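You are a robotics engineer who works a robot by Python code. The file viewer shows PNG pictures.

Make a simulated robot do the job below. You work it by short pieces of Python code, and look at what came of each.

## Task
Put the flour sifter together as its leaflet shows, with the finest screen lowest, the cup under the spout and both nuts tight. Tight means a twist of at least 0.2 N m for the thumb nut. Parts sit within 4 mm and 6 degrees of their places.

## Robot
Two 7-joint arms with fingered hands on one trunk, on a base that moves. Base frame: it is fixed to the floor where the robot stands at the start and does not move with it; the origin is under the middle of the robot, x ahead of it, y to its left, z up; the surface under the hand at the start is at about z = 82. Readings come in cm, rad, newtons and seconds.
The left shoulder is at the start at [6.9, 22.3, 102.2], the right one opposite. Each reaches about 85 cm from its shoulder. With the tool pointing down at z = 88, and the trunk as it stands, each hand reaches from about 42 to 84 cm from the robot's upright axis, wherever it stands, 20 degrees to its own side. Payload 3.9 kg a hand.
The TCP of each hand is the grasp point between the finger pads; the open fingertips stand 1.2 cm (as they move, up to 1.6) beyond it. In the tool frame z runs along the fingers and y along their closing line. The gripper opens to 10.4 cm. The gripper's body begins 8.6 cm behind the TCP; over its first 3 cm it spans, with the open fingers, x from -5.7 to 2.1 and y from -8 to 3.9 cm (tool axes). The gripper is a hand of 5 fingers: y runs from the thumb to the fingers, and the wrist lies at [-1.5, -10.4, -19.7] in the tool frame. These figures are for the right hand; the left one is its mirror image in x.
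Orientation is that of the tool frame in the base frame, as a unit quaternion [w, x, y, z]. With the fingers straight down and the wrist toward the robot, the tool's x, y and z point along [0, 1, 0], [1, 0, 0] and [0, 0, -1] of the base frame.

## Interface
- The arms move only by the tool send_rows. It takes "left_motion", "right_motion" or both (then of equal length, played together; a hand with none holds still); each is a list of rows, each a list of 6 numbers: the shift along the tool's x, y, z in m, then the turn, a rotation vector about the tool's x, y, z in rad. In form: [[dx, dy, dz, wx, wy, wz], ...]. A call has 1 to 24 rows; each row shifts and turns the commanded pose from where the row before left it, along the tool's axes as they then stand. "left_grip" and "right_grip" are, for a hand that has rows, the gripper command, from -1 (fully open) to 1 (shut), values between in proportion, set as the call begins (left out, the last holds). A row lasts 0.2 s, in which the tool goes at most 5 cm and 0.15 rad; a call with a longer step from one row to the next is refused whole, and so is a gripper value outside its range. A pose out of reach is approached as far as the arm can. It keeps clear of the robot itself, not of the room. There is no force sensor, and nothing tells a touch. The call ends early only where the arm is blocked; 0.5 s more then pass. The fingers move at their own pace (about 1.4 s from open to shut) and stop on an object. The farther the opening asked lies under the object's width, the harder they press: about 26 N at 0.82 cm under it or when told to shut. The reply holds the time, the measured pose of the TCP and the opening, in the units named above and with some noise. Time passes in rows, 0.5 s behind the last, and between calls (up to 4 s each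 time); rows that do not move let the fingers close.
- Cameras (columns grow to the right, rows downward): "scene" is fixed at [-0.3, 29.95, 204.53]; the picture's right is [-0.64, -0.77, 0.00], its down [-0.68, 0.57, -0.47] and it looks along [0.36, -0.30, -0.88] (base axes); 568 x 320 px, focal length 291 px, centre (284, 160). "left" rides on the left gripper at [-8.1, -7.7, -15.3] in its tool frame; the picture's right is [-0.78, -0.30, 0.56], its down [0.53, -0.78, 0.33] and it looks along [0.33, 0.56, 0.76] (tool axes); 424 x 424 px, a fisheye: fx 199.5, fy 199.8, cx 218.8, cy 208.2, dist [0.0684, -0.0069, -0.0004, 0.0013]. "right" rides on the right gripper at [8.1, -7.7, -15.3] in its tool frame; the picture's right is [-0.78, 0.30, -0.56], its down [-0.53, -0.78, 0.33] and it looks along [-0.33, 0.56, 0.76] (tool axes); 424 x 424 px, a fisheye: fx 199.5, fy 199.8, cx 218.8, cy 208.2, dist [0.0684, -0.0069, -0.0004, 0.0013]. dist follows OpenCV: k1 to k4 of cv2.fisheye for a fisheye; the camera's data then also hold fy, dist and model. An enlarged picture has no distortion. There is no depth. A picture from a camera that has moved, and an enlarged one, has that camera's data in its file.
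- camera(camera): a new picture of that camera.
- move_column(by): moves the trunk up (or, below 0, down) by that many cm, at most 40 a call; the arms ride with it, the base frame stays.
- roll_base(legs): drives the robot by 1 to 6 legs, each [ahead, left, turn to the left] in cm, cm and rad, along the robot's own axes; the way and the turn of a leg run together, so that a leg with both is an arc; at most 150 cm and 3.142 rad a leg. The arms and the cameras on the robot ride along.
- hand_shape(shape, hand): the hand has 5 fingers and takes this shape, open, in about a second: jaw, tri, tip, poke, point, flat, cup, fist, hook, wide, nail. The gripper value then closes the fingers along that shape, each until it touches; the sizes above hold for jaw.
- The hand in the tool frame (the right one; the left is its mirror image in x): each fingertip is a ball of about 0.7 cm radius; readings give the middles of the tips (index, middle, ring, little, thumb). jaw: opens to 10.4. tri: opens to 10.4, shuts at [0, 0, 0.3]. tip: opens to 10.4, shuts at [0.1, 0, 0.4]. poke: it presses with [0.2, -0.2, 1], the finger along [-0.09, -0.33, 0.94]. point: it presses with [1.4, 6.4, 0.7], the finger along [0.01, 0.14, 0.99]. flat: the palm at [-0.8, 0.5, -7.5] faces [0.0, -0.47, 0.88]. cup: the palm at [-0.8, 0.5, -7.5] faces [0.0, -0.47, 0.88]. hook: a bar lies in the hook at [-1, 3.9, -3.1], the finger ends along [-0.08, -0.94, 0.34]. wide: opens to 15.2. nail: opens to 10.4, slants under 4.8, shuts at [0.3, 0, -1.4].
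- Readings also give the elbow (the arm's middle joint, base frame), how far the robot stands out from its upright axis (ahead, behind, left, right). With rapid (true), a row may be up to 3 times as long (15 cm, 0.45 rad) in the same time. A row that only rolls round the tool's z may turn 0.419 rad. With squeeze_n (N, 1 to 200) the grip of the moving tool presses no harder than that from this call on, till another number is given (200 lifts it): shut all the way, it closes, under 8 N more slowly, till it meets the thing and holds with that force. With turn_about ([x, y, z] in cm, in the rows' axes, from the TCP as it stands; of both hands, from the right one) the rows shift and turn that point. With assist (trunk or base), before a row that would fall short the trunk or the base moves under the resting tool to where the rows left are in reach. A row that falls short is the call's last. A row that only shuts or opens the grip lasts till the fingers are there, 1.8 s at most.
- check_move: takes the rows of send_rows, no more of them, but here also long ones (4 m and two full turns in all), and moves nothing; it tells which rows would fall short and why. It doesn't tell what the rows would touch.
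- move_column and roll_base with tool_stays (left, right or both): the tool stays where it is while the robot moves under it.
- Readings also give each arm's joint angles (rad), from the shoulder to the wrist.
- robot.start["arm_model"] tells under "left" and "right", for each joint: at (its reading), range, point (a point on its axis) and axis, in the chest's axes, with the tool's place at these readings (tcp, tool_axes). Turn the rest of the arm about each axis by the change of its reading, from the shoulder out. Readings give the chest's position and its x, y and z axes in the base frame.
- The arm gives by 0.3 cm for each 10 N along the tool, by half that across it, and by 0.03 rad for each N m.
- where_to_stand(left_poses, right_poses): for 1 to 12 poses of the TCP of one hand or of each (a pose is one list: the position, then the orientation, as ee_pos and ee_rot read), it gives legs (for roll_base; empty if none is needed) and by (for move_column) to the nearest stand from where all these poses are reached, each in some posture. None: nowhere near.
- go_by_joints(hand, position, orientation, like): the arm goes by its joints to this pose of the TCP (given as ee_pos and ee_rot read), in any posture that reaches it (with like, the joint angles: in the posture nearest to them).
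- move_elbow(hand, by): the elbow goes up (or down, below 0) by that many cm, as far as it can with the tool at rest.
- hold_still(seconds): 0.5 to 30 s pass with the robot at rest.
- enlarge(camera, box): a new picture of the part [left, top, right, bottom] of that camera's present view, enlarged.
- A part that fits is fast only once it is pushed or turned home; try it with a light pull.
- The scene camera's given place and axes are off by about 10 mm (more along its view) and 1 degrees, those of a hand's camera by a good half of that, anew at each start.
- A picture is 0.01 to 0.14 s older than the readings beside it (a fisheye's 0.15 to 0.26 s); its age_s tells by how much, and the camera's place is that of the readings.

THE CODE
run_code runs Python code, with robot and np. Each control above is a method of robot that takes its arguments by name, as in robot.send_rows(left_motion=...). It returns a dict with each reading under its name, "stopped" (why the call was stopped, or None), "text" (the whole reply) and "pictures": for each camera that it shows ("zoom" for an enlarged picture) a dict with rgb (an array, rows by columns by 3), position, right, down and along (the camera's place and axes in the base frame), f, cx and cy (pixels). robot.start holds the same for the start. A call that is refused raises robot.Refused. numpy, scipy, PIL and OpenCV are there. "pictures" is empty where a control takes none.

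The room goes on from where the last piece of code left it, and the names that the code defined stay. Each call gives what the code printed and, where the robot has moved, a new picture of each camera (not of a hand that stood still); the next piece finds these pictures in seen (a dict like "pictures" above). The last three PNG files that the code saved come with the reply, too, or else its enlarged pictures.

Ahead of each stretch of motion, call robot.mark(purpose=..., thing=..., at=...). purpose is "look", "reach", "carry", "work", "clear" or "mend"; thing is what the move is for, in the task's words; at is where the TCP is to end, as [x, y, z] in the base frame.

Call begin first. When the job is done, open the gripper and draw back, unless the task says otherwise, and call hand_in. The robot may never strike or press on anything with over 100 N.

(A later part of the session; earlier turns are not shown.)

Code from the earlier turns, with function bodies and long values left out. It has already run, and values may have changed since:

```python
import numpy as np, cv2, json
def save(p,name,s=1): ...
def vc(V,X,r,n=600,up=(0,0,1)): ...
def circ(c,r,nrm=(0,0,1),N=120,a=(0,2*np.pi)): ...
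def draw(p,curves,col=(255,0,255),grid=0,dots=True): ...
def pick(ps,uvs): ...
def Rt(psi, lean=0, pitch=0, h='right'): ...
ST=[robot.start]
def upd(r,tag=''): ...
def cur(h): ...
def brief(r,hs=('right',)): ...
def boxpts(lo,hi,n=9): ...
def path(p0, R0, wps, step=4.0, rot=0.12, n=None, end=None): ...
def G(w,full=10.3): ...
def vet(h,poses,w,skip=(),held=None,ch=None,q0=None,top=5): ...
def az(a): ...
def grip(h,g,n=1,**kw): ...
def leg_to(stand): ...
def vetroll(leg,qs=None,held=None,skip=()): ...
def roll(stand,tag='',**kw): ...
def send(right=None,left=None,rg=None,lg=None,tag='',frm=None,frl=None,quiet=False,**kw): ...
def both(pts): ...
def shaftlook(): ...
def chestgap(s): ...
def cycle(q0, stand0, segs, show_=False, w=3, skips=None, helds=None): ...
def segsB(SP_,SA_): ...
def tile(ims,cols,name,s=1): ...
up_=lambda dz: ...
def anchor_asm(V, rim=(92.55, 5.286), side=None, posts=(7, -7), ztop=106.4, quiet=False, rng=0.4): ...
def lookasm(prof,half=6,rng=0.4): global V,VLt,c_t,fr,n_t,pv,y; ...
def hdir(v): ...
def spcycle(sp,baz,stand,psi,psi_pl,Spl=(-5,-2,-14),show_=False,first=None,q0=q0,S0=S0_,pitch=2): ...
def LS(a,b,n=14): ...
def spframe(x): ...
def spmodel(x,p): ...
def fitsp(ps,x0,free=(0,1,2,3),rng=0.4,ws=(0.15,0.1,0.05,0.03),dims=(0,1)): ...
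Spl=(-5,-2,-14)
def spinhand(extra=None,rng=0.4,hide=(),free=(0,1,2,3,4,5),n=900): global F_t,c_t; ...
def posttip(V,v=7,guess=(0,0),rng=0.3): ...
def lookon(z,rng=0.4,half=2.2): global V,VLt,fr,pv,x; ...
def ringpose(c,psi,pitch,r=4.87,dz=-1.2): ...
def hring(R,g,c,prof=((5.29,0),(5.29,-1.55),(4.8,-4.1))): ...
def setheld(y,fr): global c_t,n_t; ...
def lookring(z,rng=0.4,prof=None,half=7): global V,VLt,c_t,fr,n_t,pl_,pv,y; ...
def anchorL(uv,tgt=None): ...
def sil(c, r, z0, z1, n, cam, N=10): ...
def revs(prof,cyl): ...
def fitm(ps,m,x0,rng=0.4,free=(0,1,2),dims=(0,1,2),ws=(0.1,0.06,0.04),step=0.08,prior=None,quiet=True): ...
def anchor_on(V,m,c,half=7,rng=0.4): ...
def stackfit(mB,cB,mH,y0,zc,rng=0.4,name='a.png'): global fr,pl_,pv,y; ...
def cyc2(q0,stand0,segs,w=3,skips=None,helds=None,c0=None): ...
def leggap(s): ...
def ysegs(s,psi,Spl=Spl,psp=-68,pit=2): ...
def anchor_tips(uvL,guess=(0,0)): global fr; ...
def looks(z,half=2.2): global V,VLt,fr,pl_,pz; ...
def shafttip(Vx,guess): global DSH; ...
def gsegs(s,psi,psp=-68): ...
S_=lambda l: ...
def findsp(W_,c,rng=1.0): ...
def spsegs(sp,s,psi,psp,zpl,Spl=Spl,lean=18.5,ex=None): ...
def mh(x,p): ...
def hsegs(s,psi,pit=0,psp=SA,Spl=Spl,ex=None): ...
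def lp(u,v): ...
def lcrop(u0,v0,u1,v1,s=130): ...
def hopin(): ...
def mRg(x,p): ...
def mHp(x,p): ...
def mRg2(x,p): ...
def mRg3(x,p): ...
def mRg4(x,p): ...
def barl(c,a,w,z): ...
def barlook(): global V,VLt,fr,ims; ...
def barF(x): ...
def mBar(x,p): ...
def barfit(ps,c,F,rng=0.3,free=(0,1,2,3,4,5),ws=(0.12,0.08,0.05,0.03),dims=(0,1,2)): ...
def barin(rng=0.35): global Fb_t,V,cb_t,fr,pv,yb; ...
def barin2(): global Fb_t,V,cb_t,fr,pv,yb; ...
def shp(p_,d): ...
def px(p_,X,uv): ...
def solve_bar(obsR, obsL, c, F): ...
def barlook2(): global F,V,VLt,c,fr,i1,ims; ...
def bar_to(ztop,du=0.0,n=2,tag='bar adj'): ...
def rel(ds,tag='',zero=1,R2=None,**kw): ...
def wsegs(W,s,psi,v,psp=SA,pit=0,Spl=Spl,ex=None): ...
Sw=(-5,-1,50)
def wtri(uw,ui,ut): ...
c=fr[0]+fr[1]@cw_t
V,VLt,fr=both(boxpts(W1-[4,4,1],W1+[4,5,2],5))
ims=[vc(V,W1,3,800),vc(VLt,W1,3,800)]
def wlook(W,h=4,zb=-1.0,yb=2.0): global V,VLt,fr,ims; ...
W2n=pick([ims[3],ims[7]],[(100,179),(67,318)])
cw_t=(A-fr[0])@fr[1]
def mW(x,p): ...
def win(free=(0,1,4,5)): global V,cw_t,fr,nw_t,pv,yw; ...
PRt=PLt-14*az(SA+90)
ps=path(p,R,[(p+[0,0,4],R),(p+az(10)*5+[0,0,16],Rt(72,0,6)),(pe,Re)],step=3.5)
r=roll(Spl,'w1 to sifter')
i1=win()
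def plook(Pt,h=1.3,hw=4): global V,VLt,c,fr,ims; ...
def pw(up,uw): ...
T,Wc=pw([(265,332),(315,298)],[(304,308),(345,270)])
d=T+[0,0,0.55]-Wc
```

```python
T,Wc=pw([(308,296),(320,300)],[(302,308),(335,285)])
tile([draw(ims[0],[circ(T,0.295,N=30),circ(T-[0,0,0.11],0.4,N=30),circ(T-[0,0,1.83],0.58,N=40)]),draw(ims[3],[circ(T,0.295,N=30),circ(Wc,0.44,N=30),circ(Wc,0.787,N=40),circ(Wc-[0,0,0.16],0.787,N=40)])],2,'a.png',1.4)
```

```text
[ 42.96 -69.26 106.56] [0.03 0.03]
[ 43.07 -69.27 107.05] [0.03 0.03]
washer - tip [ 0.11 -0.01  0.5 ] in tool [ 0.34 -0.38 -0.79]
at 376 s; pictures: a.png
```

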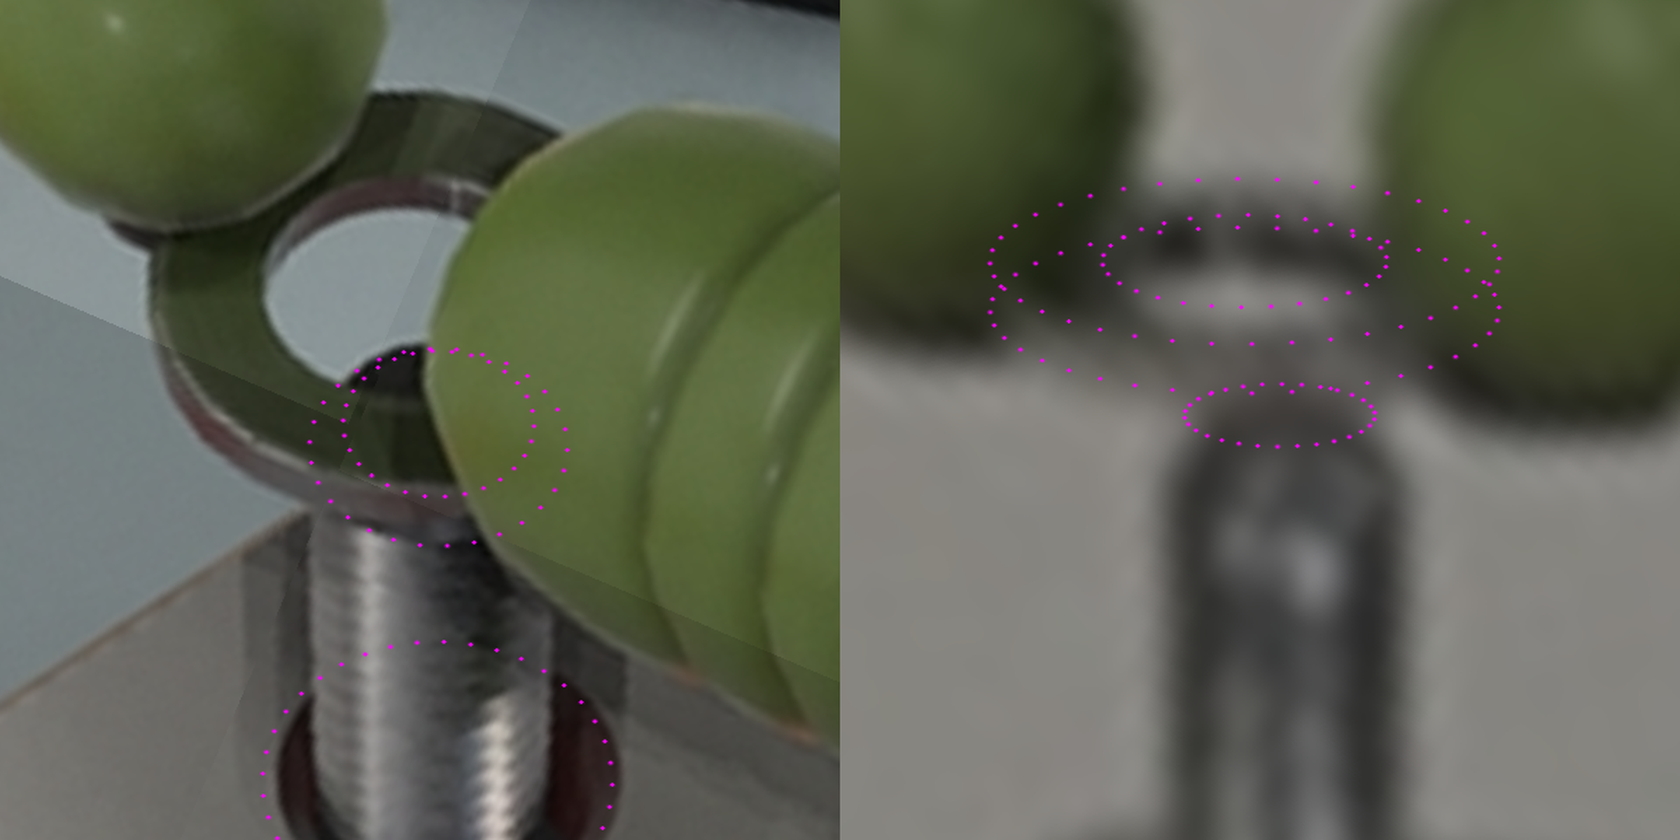

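```python
rel([[-0.12,0.01,-0.12],[-0.12,0.01,-0.42]],'w1 on tip',zero=2)
plook(T,1.3,2.5)
```

```text
t 376.6 stopped None base [-4.95, -2.17, -0.225] chest [-6.35, -1.7, 115.65]
  right [43.18, -69.75, 106.0] [0.044, 0.761, 0.646, 0.018] w 0.53 q [1.43, 0.89, -0.62, 0.82, 1.11, -1.32, -0.35] elb [7.49, -53.33, 112.77] sw 45
  err right [ 0.01 -0.09  0.14] [ 0.   -0.01 -0.09]
[[0.47, 0.79, -1.3], [-0.81, -0.45, -5.42], [-2.47, -0.6, -6.22], [-3.68, -0.73, -6.8], [0.31, -1.32, -1.45]]
at 377 s; pictures: scene, right, a.png
```

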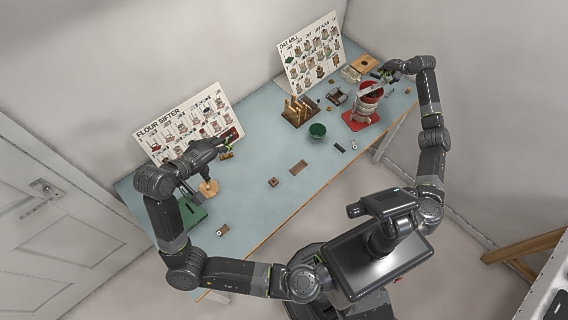

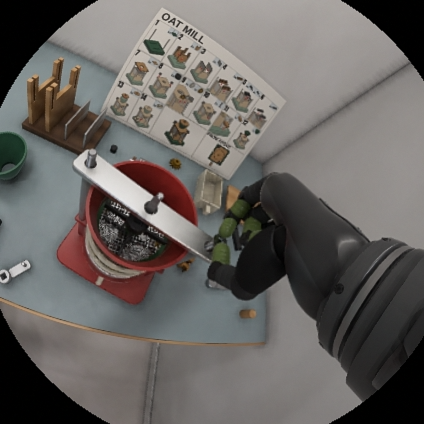

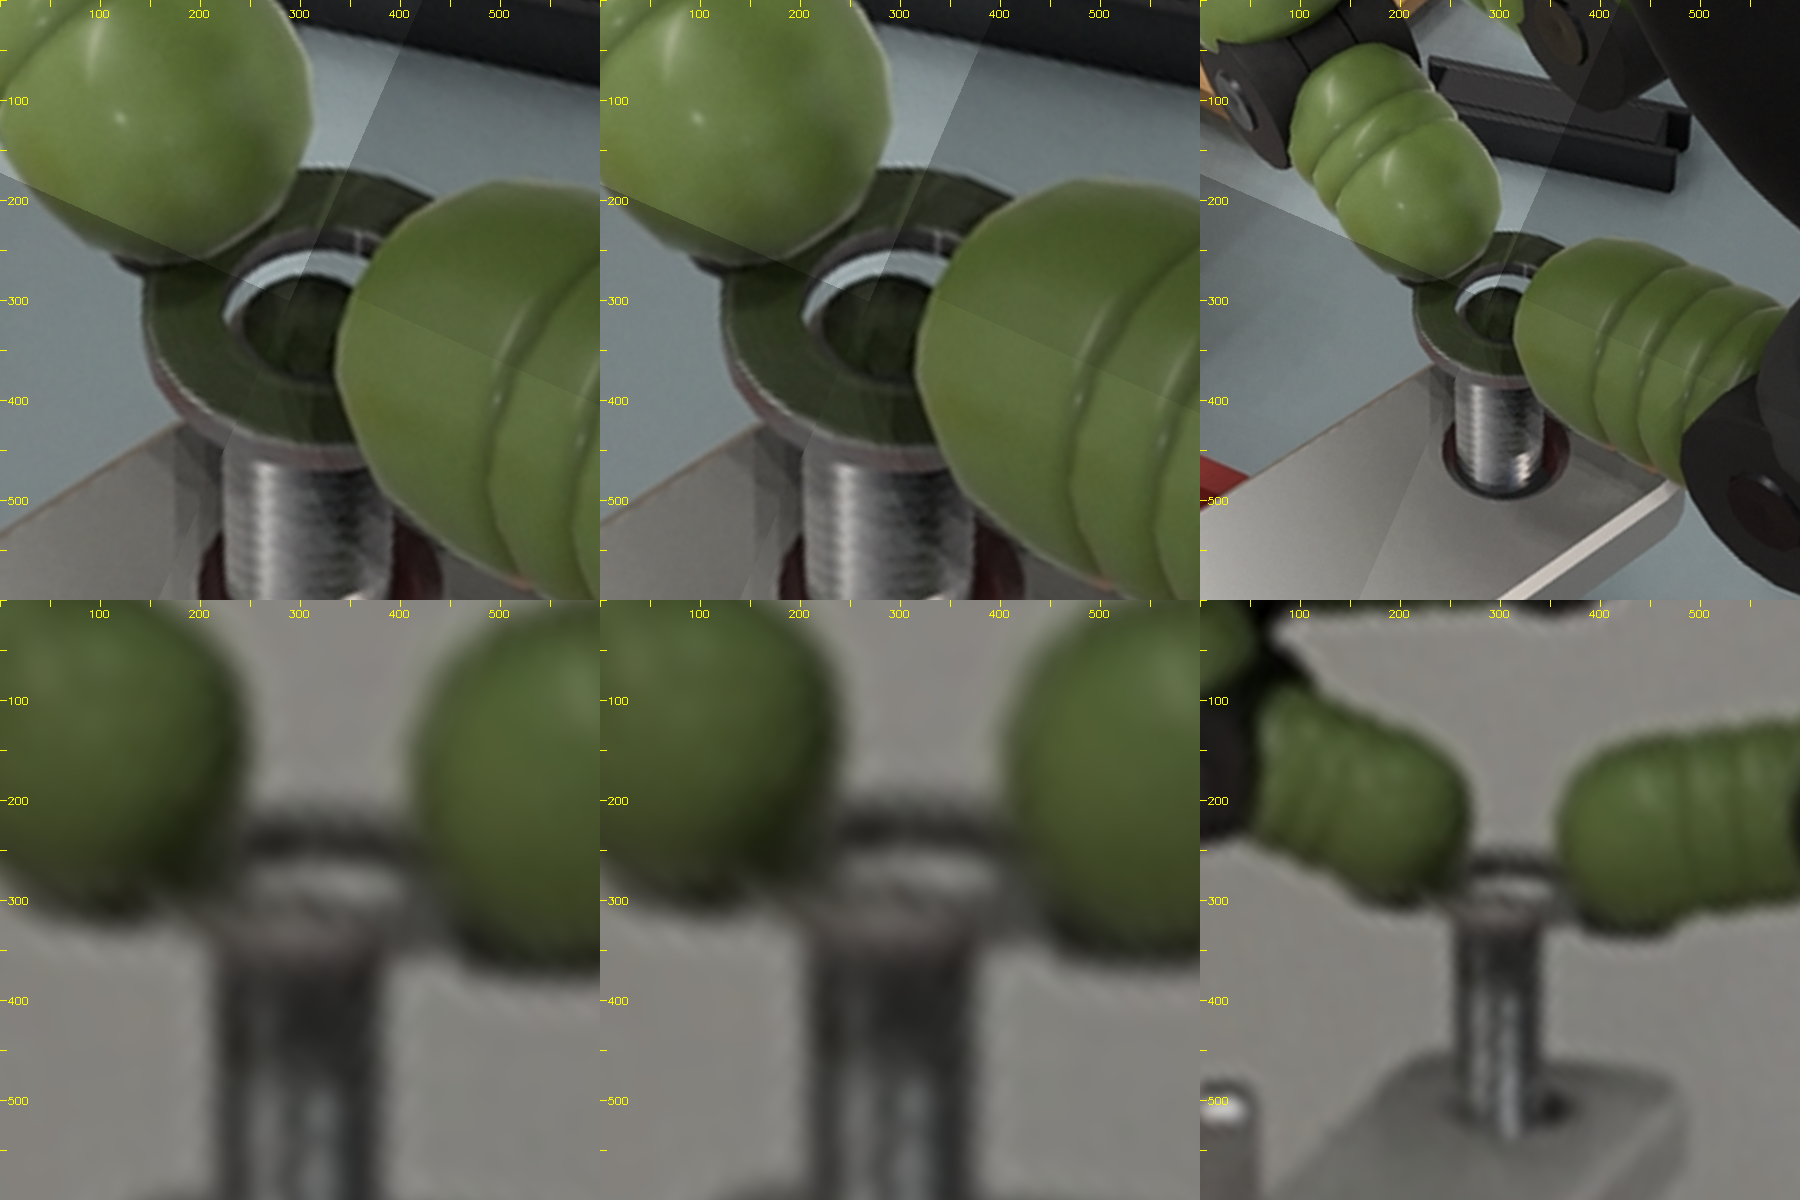

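```python
T,Wc=pw([(309,327),(300,298)],[(302,308),(318,250)])
brief(ST[0])
```

```text
[ 42.9  -69.19 106.56] [0.06 0.06]
[ 42.8  -69.17 106.74] [0.04 0.04]
washer - tip [-0.1   0.01  0.19] in tool [ 0.41 -0.37 -0.93]
t 376.6 stopped None base [-4.95, -2.17, -0.225] chest [-6.35, -1.7, 115.65]
  right [43.18, -69.75, 106.0] [0.044, 0.761, 0.646, 0.018] w 0.53 q [1.43, 0.89, -0.62, 0.82, 1.11, -1.32, -0.35] elb [7.49, -53.33, 112.77] sw 45
at 377 s; pictures: none, as the robot has not moved
```

```python
rel([[0.06,0,-0.08],[0.06,0,-0.25],[0.06,0,-0.45]],'w1 thread',zero=2)
plook(T,1.3,2.5)
```

```text
t 377.7 stopped None base [-4.94, -2.17, -0.225] chest [-6.33, -1.7, 115.65]
  right [43.16, -69.84, 105.37] [0.044, 0.761, 0.646, 0.018] w 0.52 q [1.41, 0.9, -0.62, 0.82, 1.11, -1.31, -0.35] elb [7.51, -53.44, 112.78] sw 45
  err right [-0.08 -0.09 -0.18] [0. 0. 0.]
[[0.47, 0.79, -1.3], [-0.81, -0.45, -5.42], [-2.47, -0.6, -6.22], [-3.68, -0.73, -6.8], [0.31, -1.32, -1.45]]
at 378 s; pictures: scene, right, a.png
```

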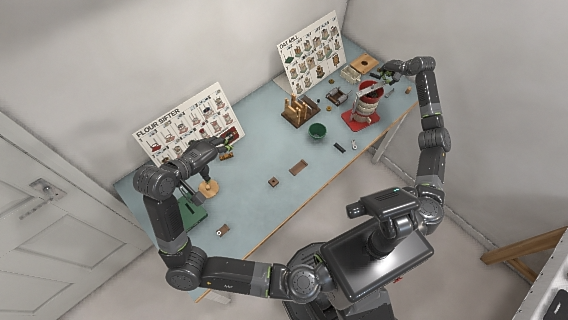

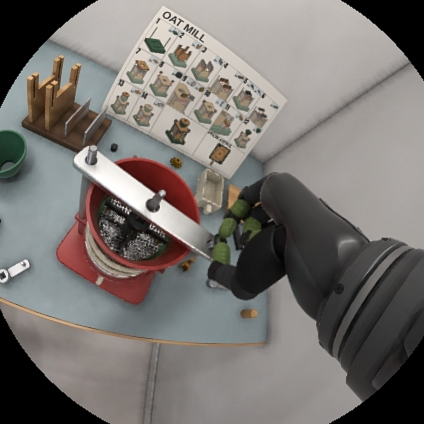

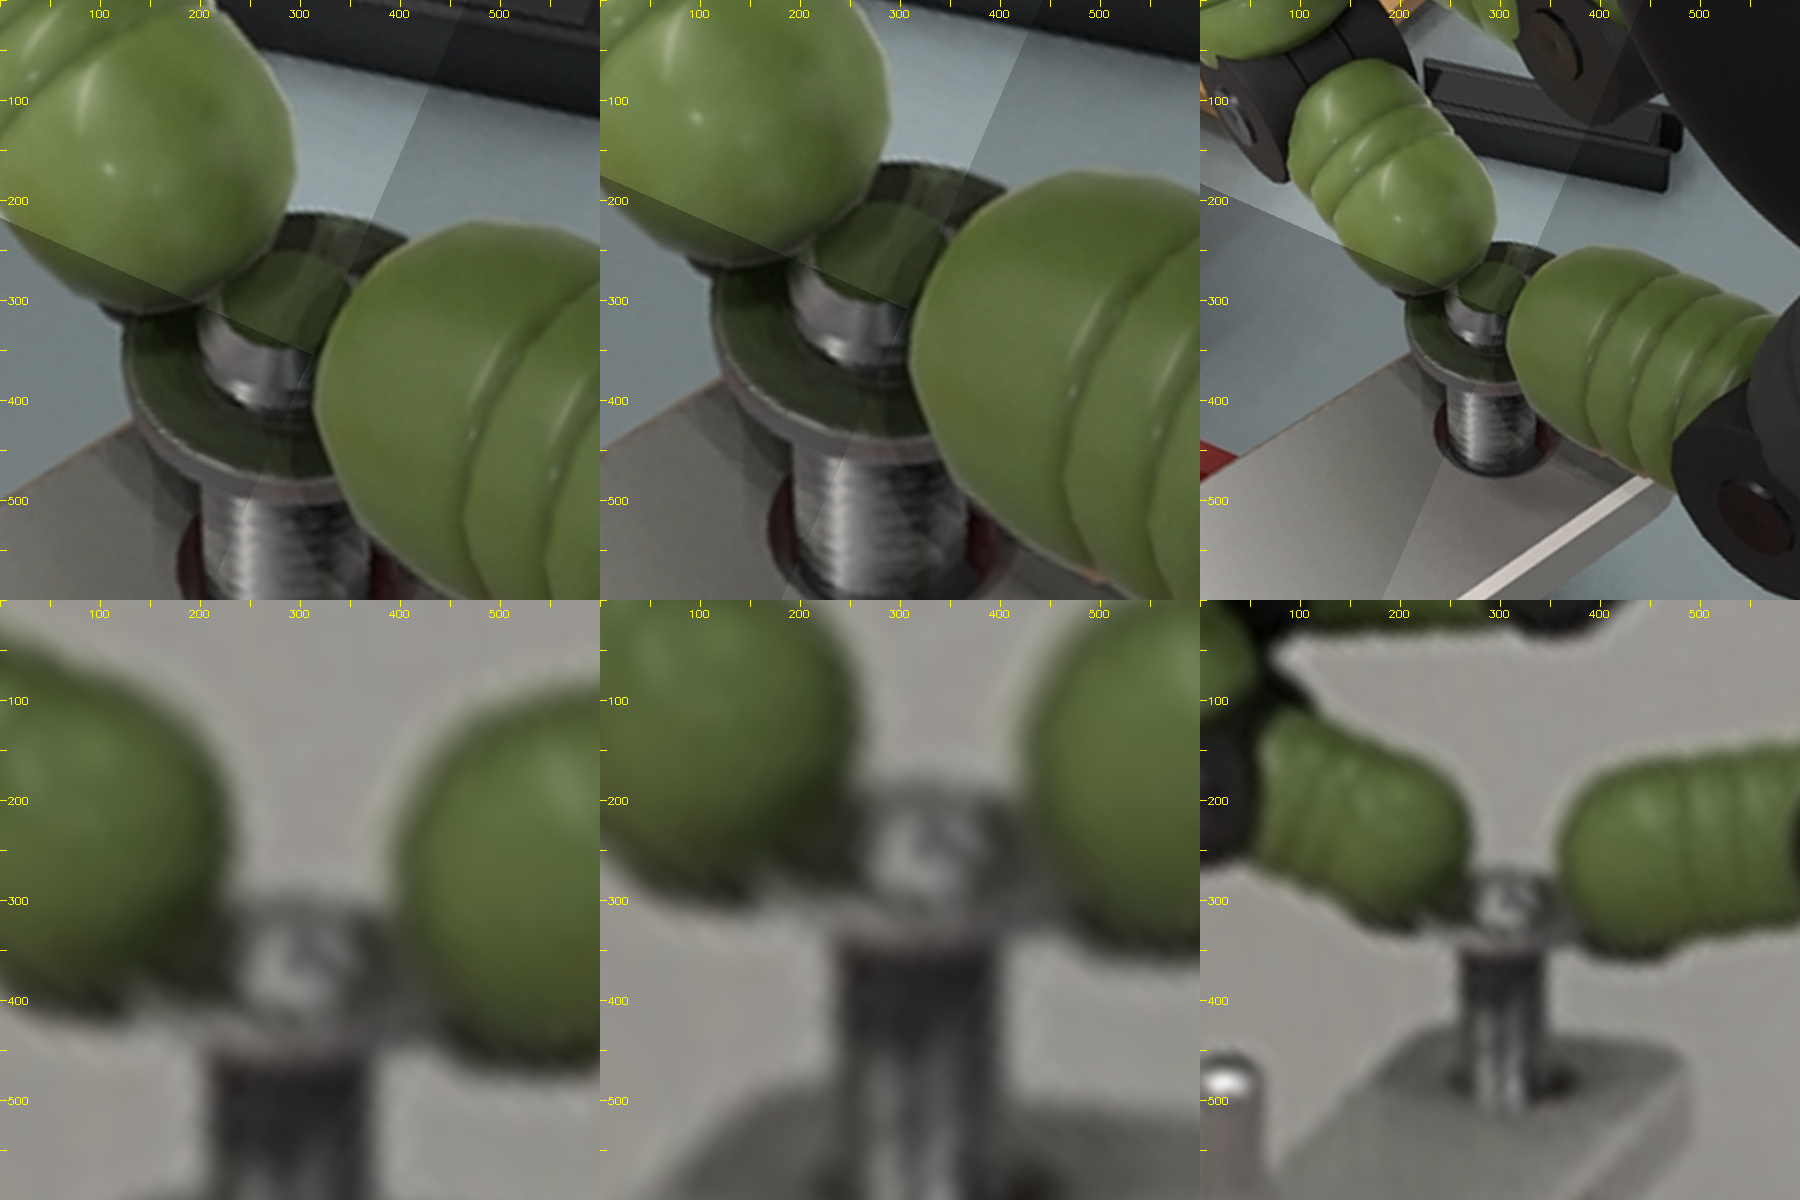

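```python
rel([[0,0,-0.3],[0,0,-0.65],[0,0,-0.92]],'w1 slide',zero=0)
robot.mark(purpose='clear',thing='washer',at=[42,-58,111])
r=grip('right',G(2.7)); plook(T-[0,0,1.5],1.3,2.5)
```

```text
t 378.7 stopped None base [-4.95, -2.17, -0.225] chest [-6.35, -1.69, 115.65]
  right [43.24, -69.72, 104.37] [0.044, 0.761, 0.646, 0.018] w 0.52 q [1.39, 0.9, -0.61, 0.82, 1.12, -1.29, -0.36] elb [7.19, -53.23, 112.22] sw 46
  err right [ 0.08  0.12 -0.08] [0. 0. 0.]
[[0.47, 0.79, -1.3], [-0.81, -0.45, -5.42], [-2.47, -0.6, -6.22], [-3.68, -0.73, -6.8], [0.31, -1.32, -1.45]]
grip t 380.2 None w 2.75 [[0.27, 2.11, -1.44], [-0.94, -0.43, -4.73], [-2.52, -0.8, -5.57], [-3.72, -0.73, -6.36], [0.27, -2.12, -1.5]]
at 380 s; pictures: scene, right, a.png
```

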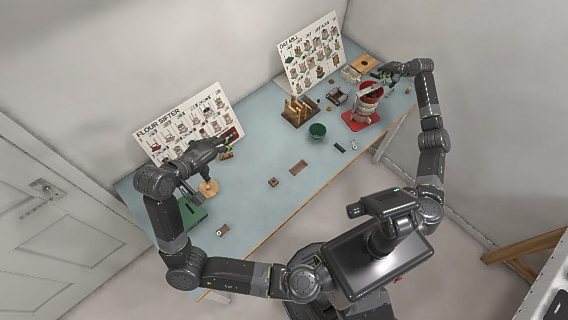

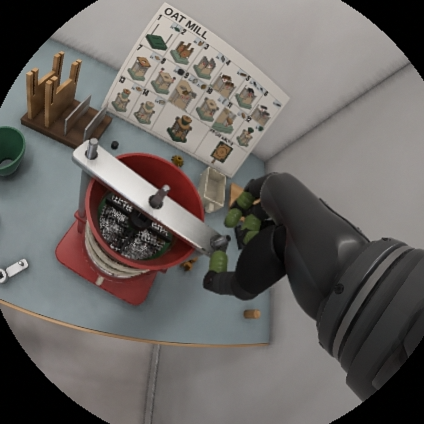

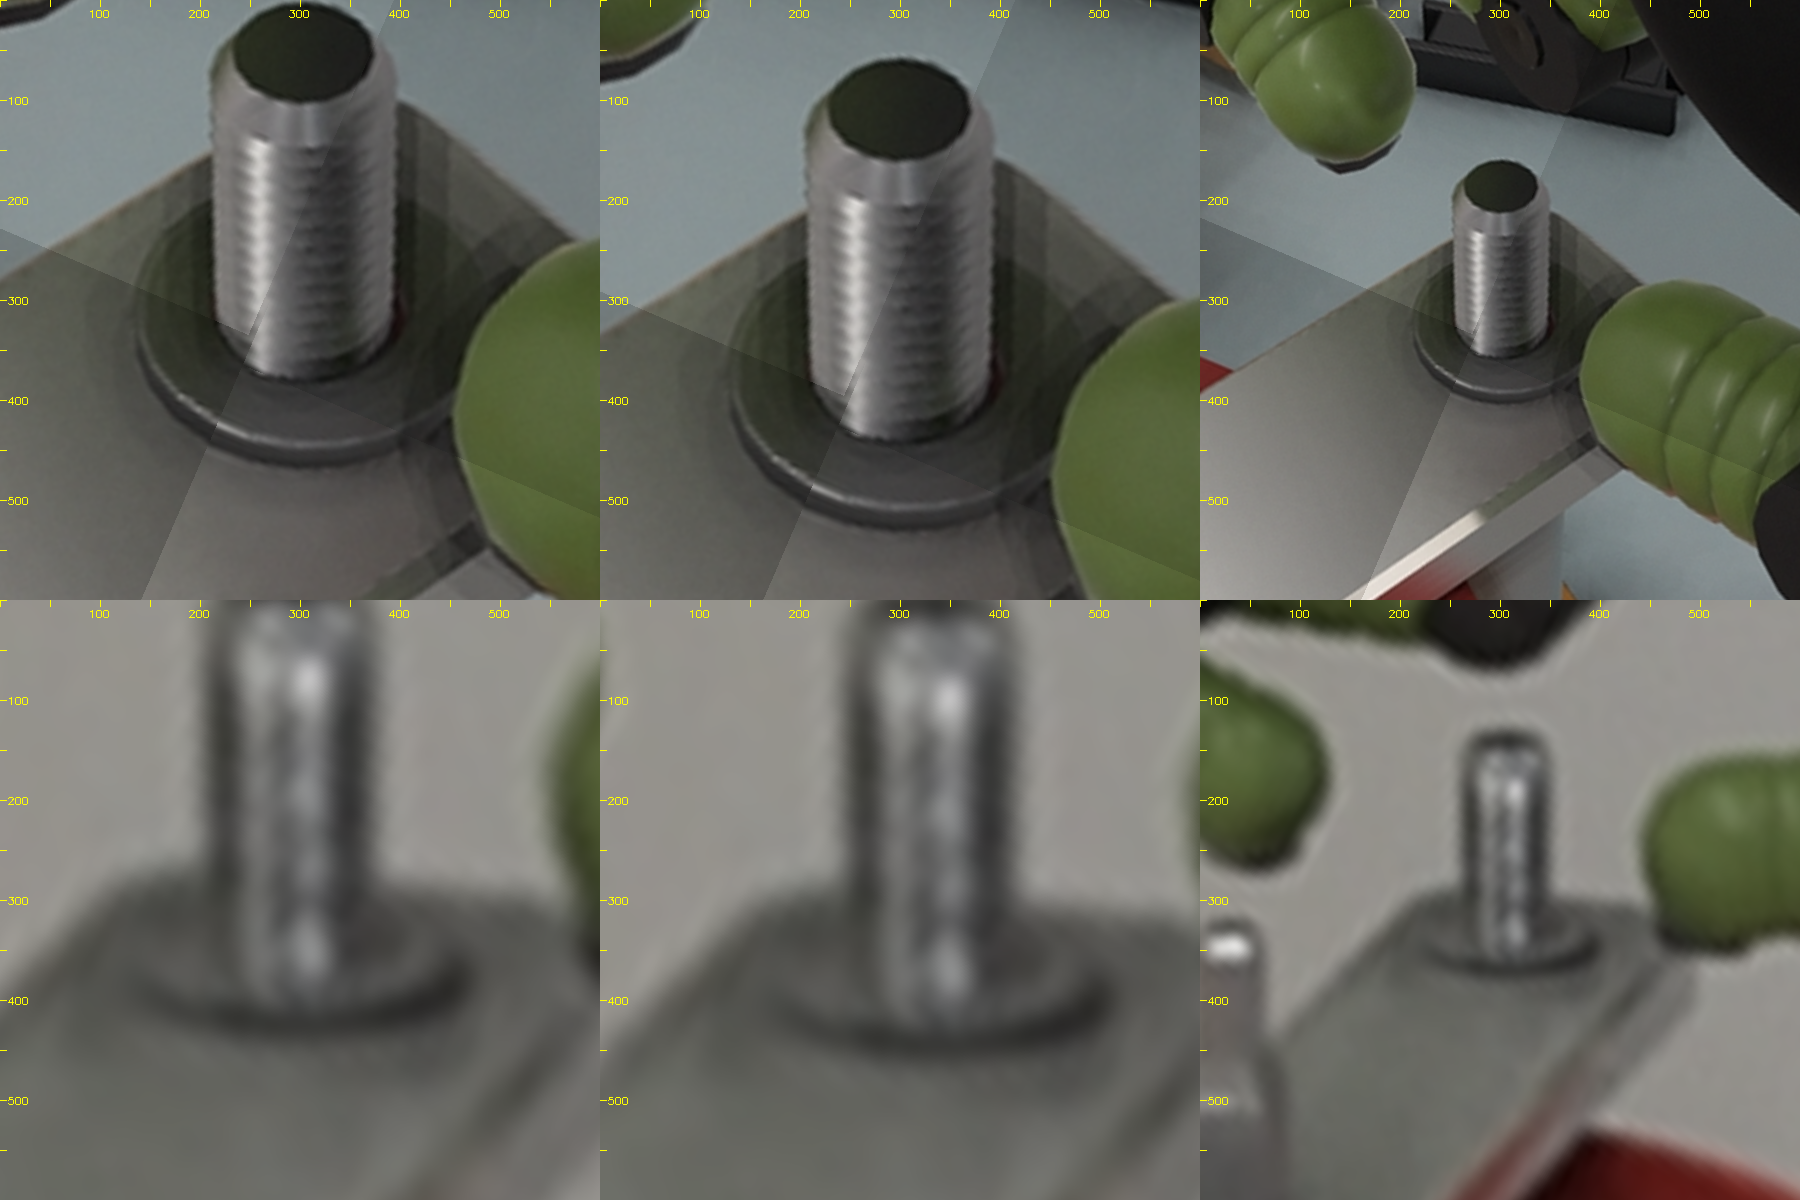

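```python
p,R=cur('right')
ps=path(p,R,[(p+[0,0,2.5],R),(p+[-0.5,1.5,5.7],R),(p+[-2.5,9,6.5],Rt(0,0,4))]); q=vet('right',ps,2.7); vetroll(leg_to(Sw),{'right':q})
r=send(right=ps,tag='exit w1',rg=G(2.3))
robot.mark(purpose='reach',thing='washer',at=[41.1,28.7,82.0])
r=roll(Sw,'to washer 2')
p,R=cur('right'); Rg=Rt(82,0,2.5); g=np.array([41.1,28.85,82.0])
ps=path(p,R,[(g+az(10)*3+[0,0,12],Rt(78,1,3)),(g+[0,0,2.0],Rg)]); ps.append(ps[-1]); vet('right',ps,2.3)
```

```text
rows 6 margin 0.49 (row 5 j6) dq 0.12 q [1.38, 0.96, -0.58, 1.17, 1.22, -1.51, -0.21] sw 46 elb [5.0, -54.0, 113.0] [(0.1, 'bar', 'thumb', 0), (0.6, 'postR', 'thumb', 0), (1.0, 'hopper', 'index', 0), (2.7, 'shaft', 'index', 4), (5.5, 'ring1', 'thumb', 0)]
  roll [0.34, 1.18, 1.1] chest gap 10.8 [(3.2, 'shaft', 'right', 'index', 0), (3.6, 'postL', 'right', 'index', 1), (5.2, 'bar', 'right', 'thumb', 2), (6.1, 'hopper', 'right', 'thumb', 0)]
t 381.9 stopped None base [-4.95, -2.17, -0.225] chest [-6.43, -1.57, 115.68]
  right [40.86, -60.97, 110.8] [0.024, 0.707, 0.706, 0.025] w 2.32 q [1.38, 0.96, -0.58, 1.17, 1.22, -1.51, -0.22] elb [5.43, -54.08, 112.64] sw 46
  err right [ 0.08 -0.27 -0.02] [ 0.08  0.03 -0.08]
t 385.1 stopped None base [-5.19, -0.93, 0.854] chest [-5.88, -1.85, 115.82]
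  stand [-5.19 -0.93 48.93] right [68.64, 12.07, 110.69] w 2.32
  rows 15 margin 0.50 (row 0 j6) dq 0.11 q [0.82, 0.71, -0.85, 1.76, 0.88, -1.1, 0.21] sw 60 elb [41.0, -12.0, 98.0] [(0.9, 'table', 'thumb', 13), (5.5, 'oatbase', 'little', 13), (9.4, 'oatp1', 'little', 7), (9.8, 'oatp2', 'little', 9), (11.0, 'knob', 'index', 13)]
at 385 s; pictures: scene, right, left
```

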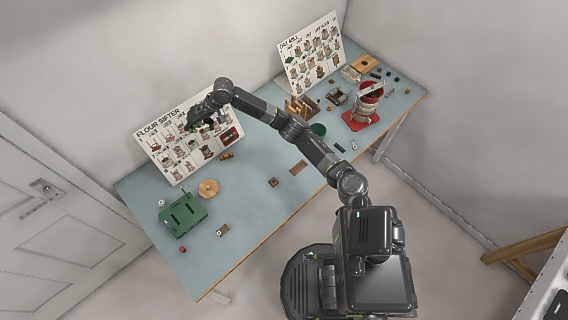

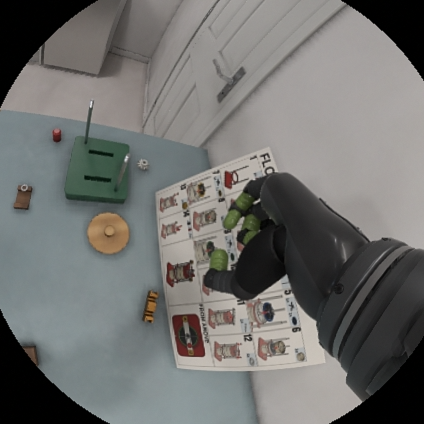

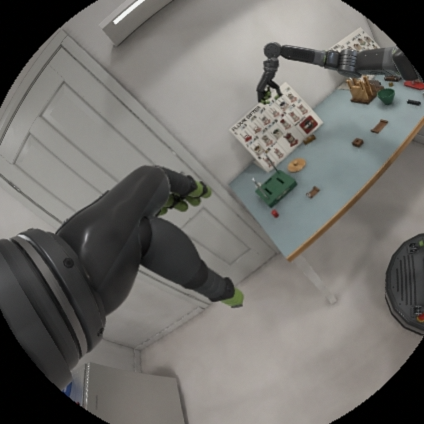

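```python
r=send(right=ps,tag='w2 hover'); print(r['right_fingertips'])
def wlook(W,h=4,zb=-1.3,yb=1.9):
    global V,VLt,fr,ims
    p,R=cur('right')
    V,VLt,fr=both(np.vstack([boxpts(W-[2,5,1],W+[2,2,1],4),boxpts(p-[3,5,1],p+[3,3,3],4)]))
    C=[W,fr[0]+fr[1]@[0.2,yb,zb],fr[0]+fr[1]@[0.2,-yb,zb]]
    ims=[vc(X,c_,1.3 if i<3 else h,470) for X in (V,VLt) for i,c_ in enumerate(C+[(W+fr[0])/2+fr[1]@[0,-1,0]])]; tile([draw(i,[],grid=50) for i in ims],4,'a.png')
wlook(W2n)
```

```text
t 389.1 stopped None base [-5.19, -0.93, 0.854] chest [-5.96, -1.74, 115.88]
  right [41.16, 28.74, 84.13] [0.003, 0.07, 0.997, 0.023] w 2.32 q [0.81, 0.71, -0.83, 1.77, 0.87, -1.11, 0.21] elb [41.06, -12.47, 97.59] sw 60
  err right [ 0.06 -0.11  0.13] [ 0.13 -0.18 -0.04]
[[0.33, 1.93, -1.28], [-0.94, -0.43, -4.73], [-2.44, -0.71, -5.44], [-3.59, -0.77, -6.25], [0.26, -2.06, -1.52]]
at 389 s; pictures: scene, right, a.png
```

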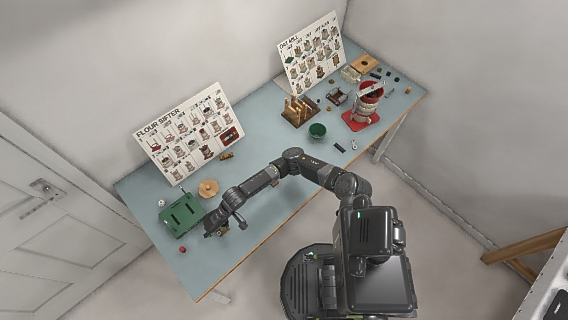

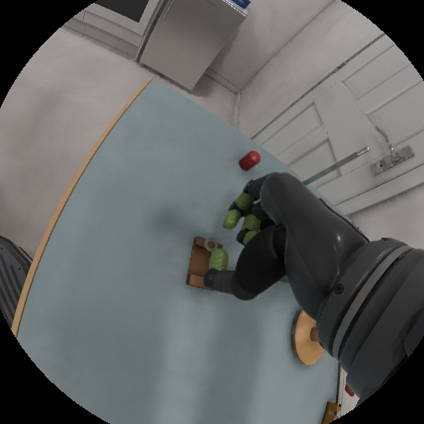

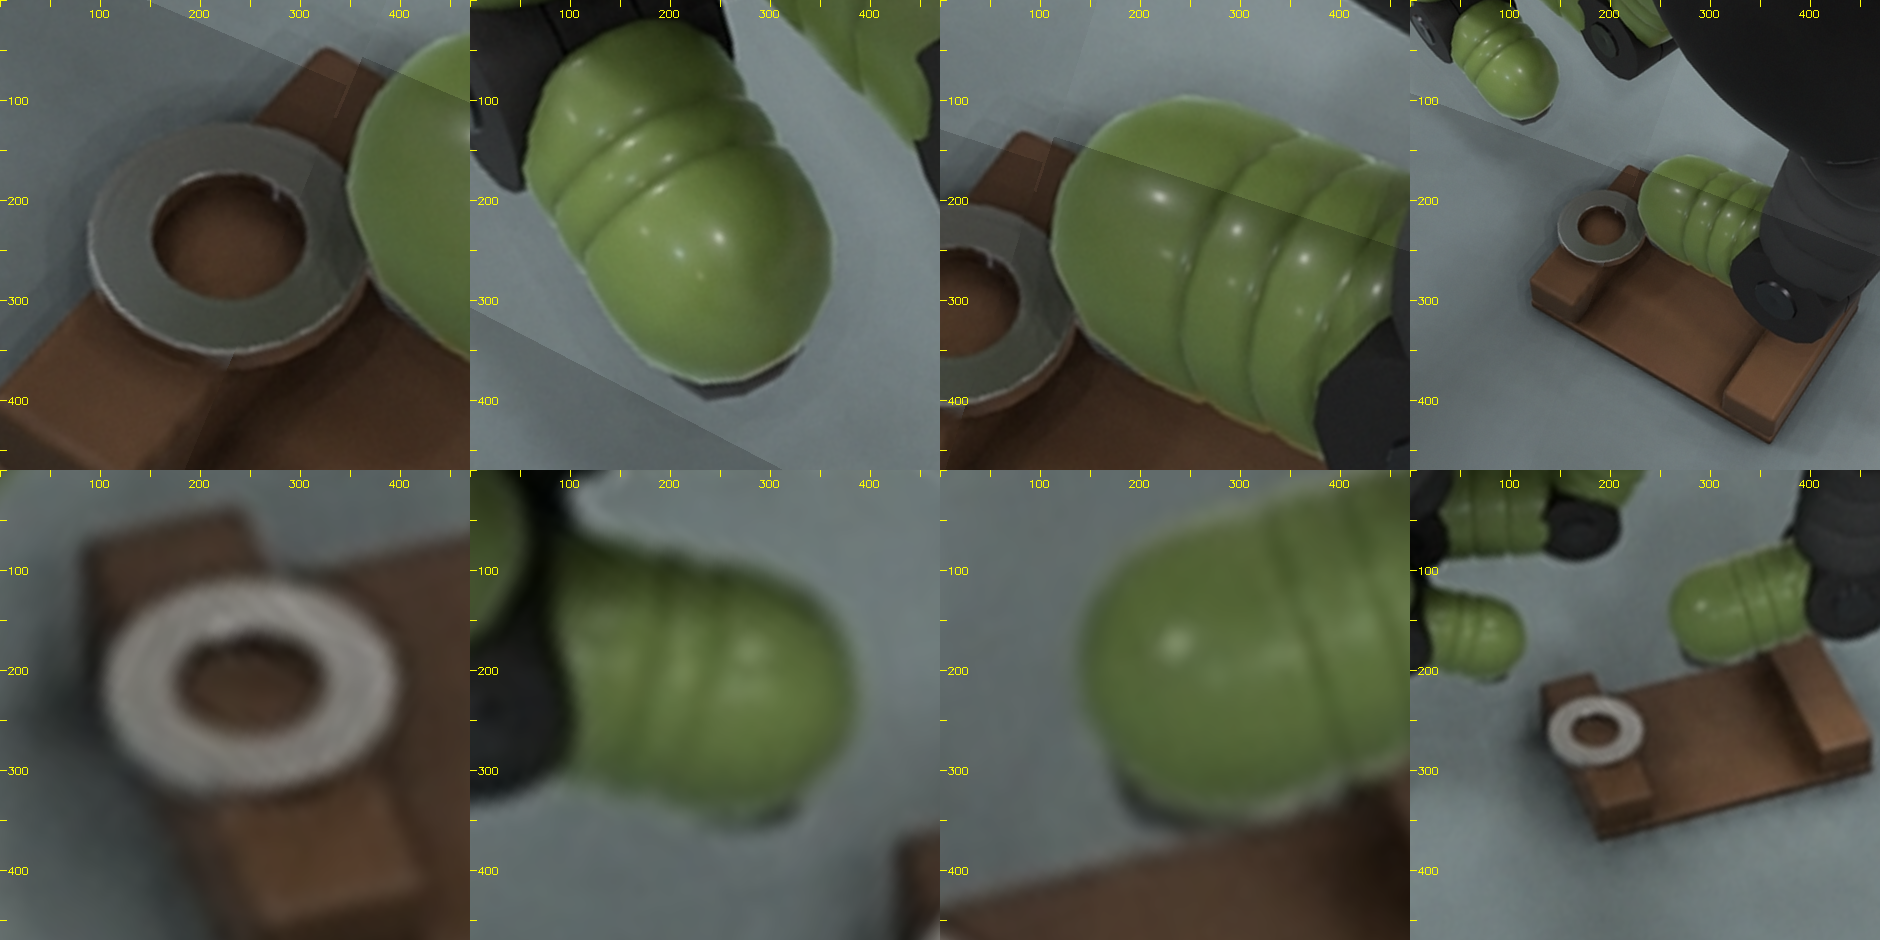

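```python
A,Bi,Bt=wtri([(230,236),(251,213)],[(238,256),(262,215)],[(254,238),(280,200)])
Dj=pick([ims[3],ims[7]],[(366,299),(440,132)]); print('thumb joint over ball',Dj[2]-Bt[2])
M=(Bi+Bt)/2+fr[1]@[0.1,0,0]; d=A+[0,0,0.46]-M; print(np.round(d,2))
rel([d*[0.7,0.7,0.27],d*[1,1,0.64],d*[1,1,0.9],d],'w2 down',zero=2)
wlook(A,3.5)
```

```text
[40.84 28.57 83.17] [0.03 0.03]
[41.08 30.4  85.62] [0.07 0.07]
[40.51 26.58 85.64] [0.01 0.01]
washer [ 0.27 -0.22  0.93]
ball i [ 0.28  1.73 -1.43]
ball t [ 0.32 -2.12 -1.63]
washer - middle, tool [-0.03 -0.03  2.46]
[39.59 24.52 86.16] [0.03 0.03]
thumb joint over ball 0.5172253834171983
[ 0.14  0.07 -2.  ]
t 390.4 stopped None base [-5.19, -0.93, 0.854] chest [-5.96, -1.74, 115.88]
  right [41.33, 28.88, 82.07] [0.003, 0.069, 0.997, 0.023] w 2.32 q [0.78, 0.7, -0.84, 1.73, 0.85, -1.07, 0.19] elb [40.49, -12.57, 97.33] sw 60
  err right [ 0.03  0.07 -0.06] [-0.   -0.    0.11]
[[0.33, 1.93, -1.28], [-0.94, -0.43, -4.73], [-2.44, -0.71, -5.44], [-3.59, -0.77, -6.25], [0.26, -2.06, -1.52]]
at 390 s; pictures: scene, right, a.png
```

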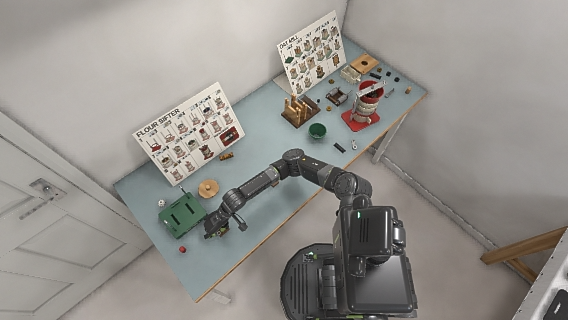

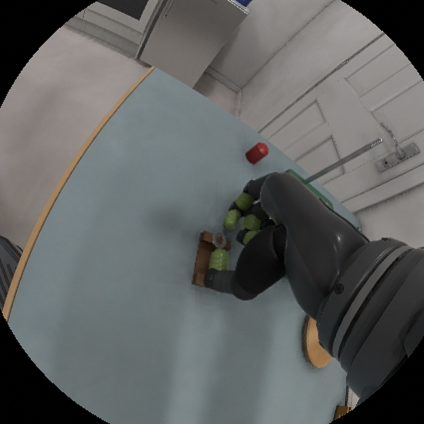

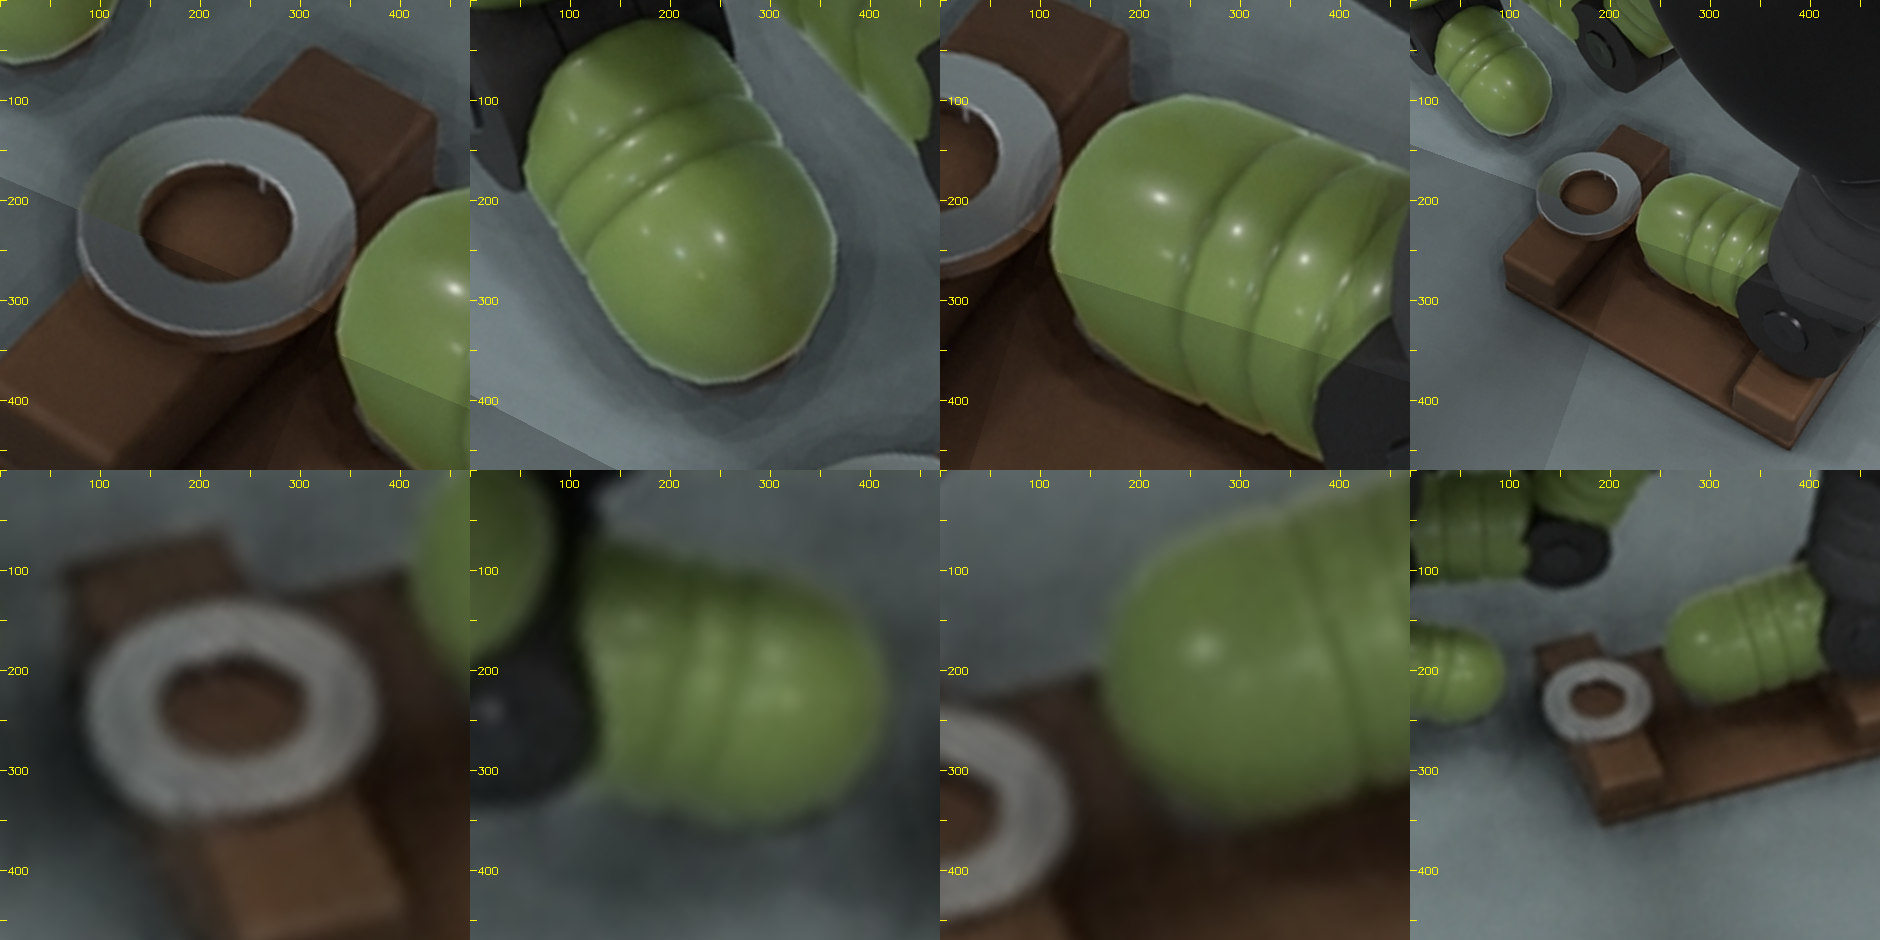

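```python
A,Bi,Bt=wtri([(217,222),(232,235)],[(240,256),(292,222)],[(252,236),(305,205)])
hh=np.array([Bi[2]-A[2],Bt[2]-A[2]]); print('ball over washer top',np.round(hh,2)); dx=((A-(Bi+Bt)/2)@fr[1])[0]
if 0.3<hh.mean()<0.53 and -0.02<dx<0.24:
    r=grip('right',1,squeeze_n=4)
    robot.mark(purpose='carry',thing='washer',at=[45.7,-55.8,104.5])
    rel([[0,0,0.12],[0,0,0.26],[0,0,0.5],[0,0,1.0]],'w2 lift'); print(ST[0]['right_width'])
    p,R=cur('right'); wlook(p+R@[0.3,-0.3,-0.8],2.2,yb=1.1)
```

```text
[40.74 28.63 83.3 ] [0.02 0.02]
[41.29 30.58 83.82] [0.02 0.02]
[40.7  26.8  83.88] [0.04 0.04]
washer [ 0.66 -0.42 -1.12]
ball i [ 0.39  1.61 -1.54]
ball t [ 0.44 -2.21 -1.77]
washer - middle, tool [ 0.24 -0.12  0.54]
ball over washer top [0.52 0.57]
at 390 s; pictures: none, as the robot has not moved
```

```python
r=upd(robot.send_rows(right_motion=[[0.001,-0.0004,0.001,0,0,0]]),'trim')
r=grip('right',1,squeeze_n=4)
robot.mark(purpose='carry',thing='washer',at=[45.7,-55.8,104.5])
rel([[0,0,0.12],[0,0,0.26],[0,0,0.5],[0,0,1.0]],'w2 lift'); print(ST[0]['right_width'])
p,R=cur('right'); wlook(p+R@[0.3,-0.3,-0.8],2.2,yb=1.1)
```

```text
grip t 392.3 None w 0.89 [[0.35, 1.1, -1.25], [-0.92, -0.38, -5.25], [-2.5, -0.74, -6.03], [-3.58, -0.78, -6.55], [0.29, -1.42, -1.42]]
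t 393.5 stopped None base [-5.19, -0.93, 0.854] chest [-5.96, -1.75, 115.88]
  right [41.19, 28.78, 83.09] [0.001, 0.069, 0.997, 0.024] w 0.87 q [0.79, 0.7, -0.83, 1.75, 0.86, -1.09, 0.2] elb [40.83, -12.6, 97.3] sw 60
  err right [ 0.02 -0.16  0.02] [0.01 0.11 0.12]
[[0.29, 1.11, -1.27], [-0.9, -0.42, -5.52], [-2.46, -0.66, -6.2], [-3.56, -0.7, -6.86], [0.29, -1.42, -1.42]]
0.87
at 393 s; pictures: scene, right, a.png
```

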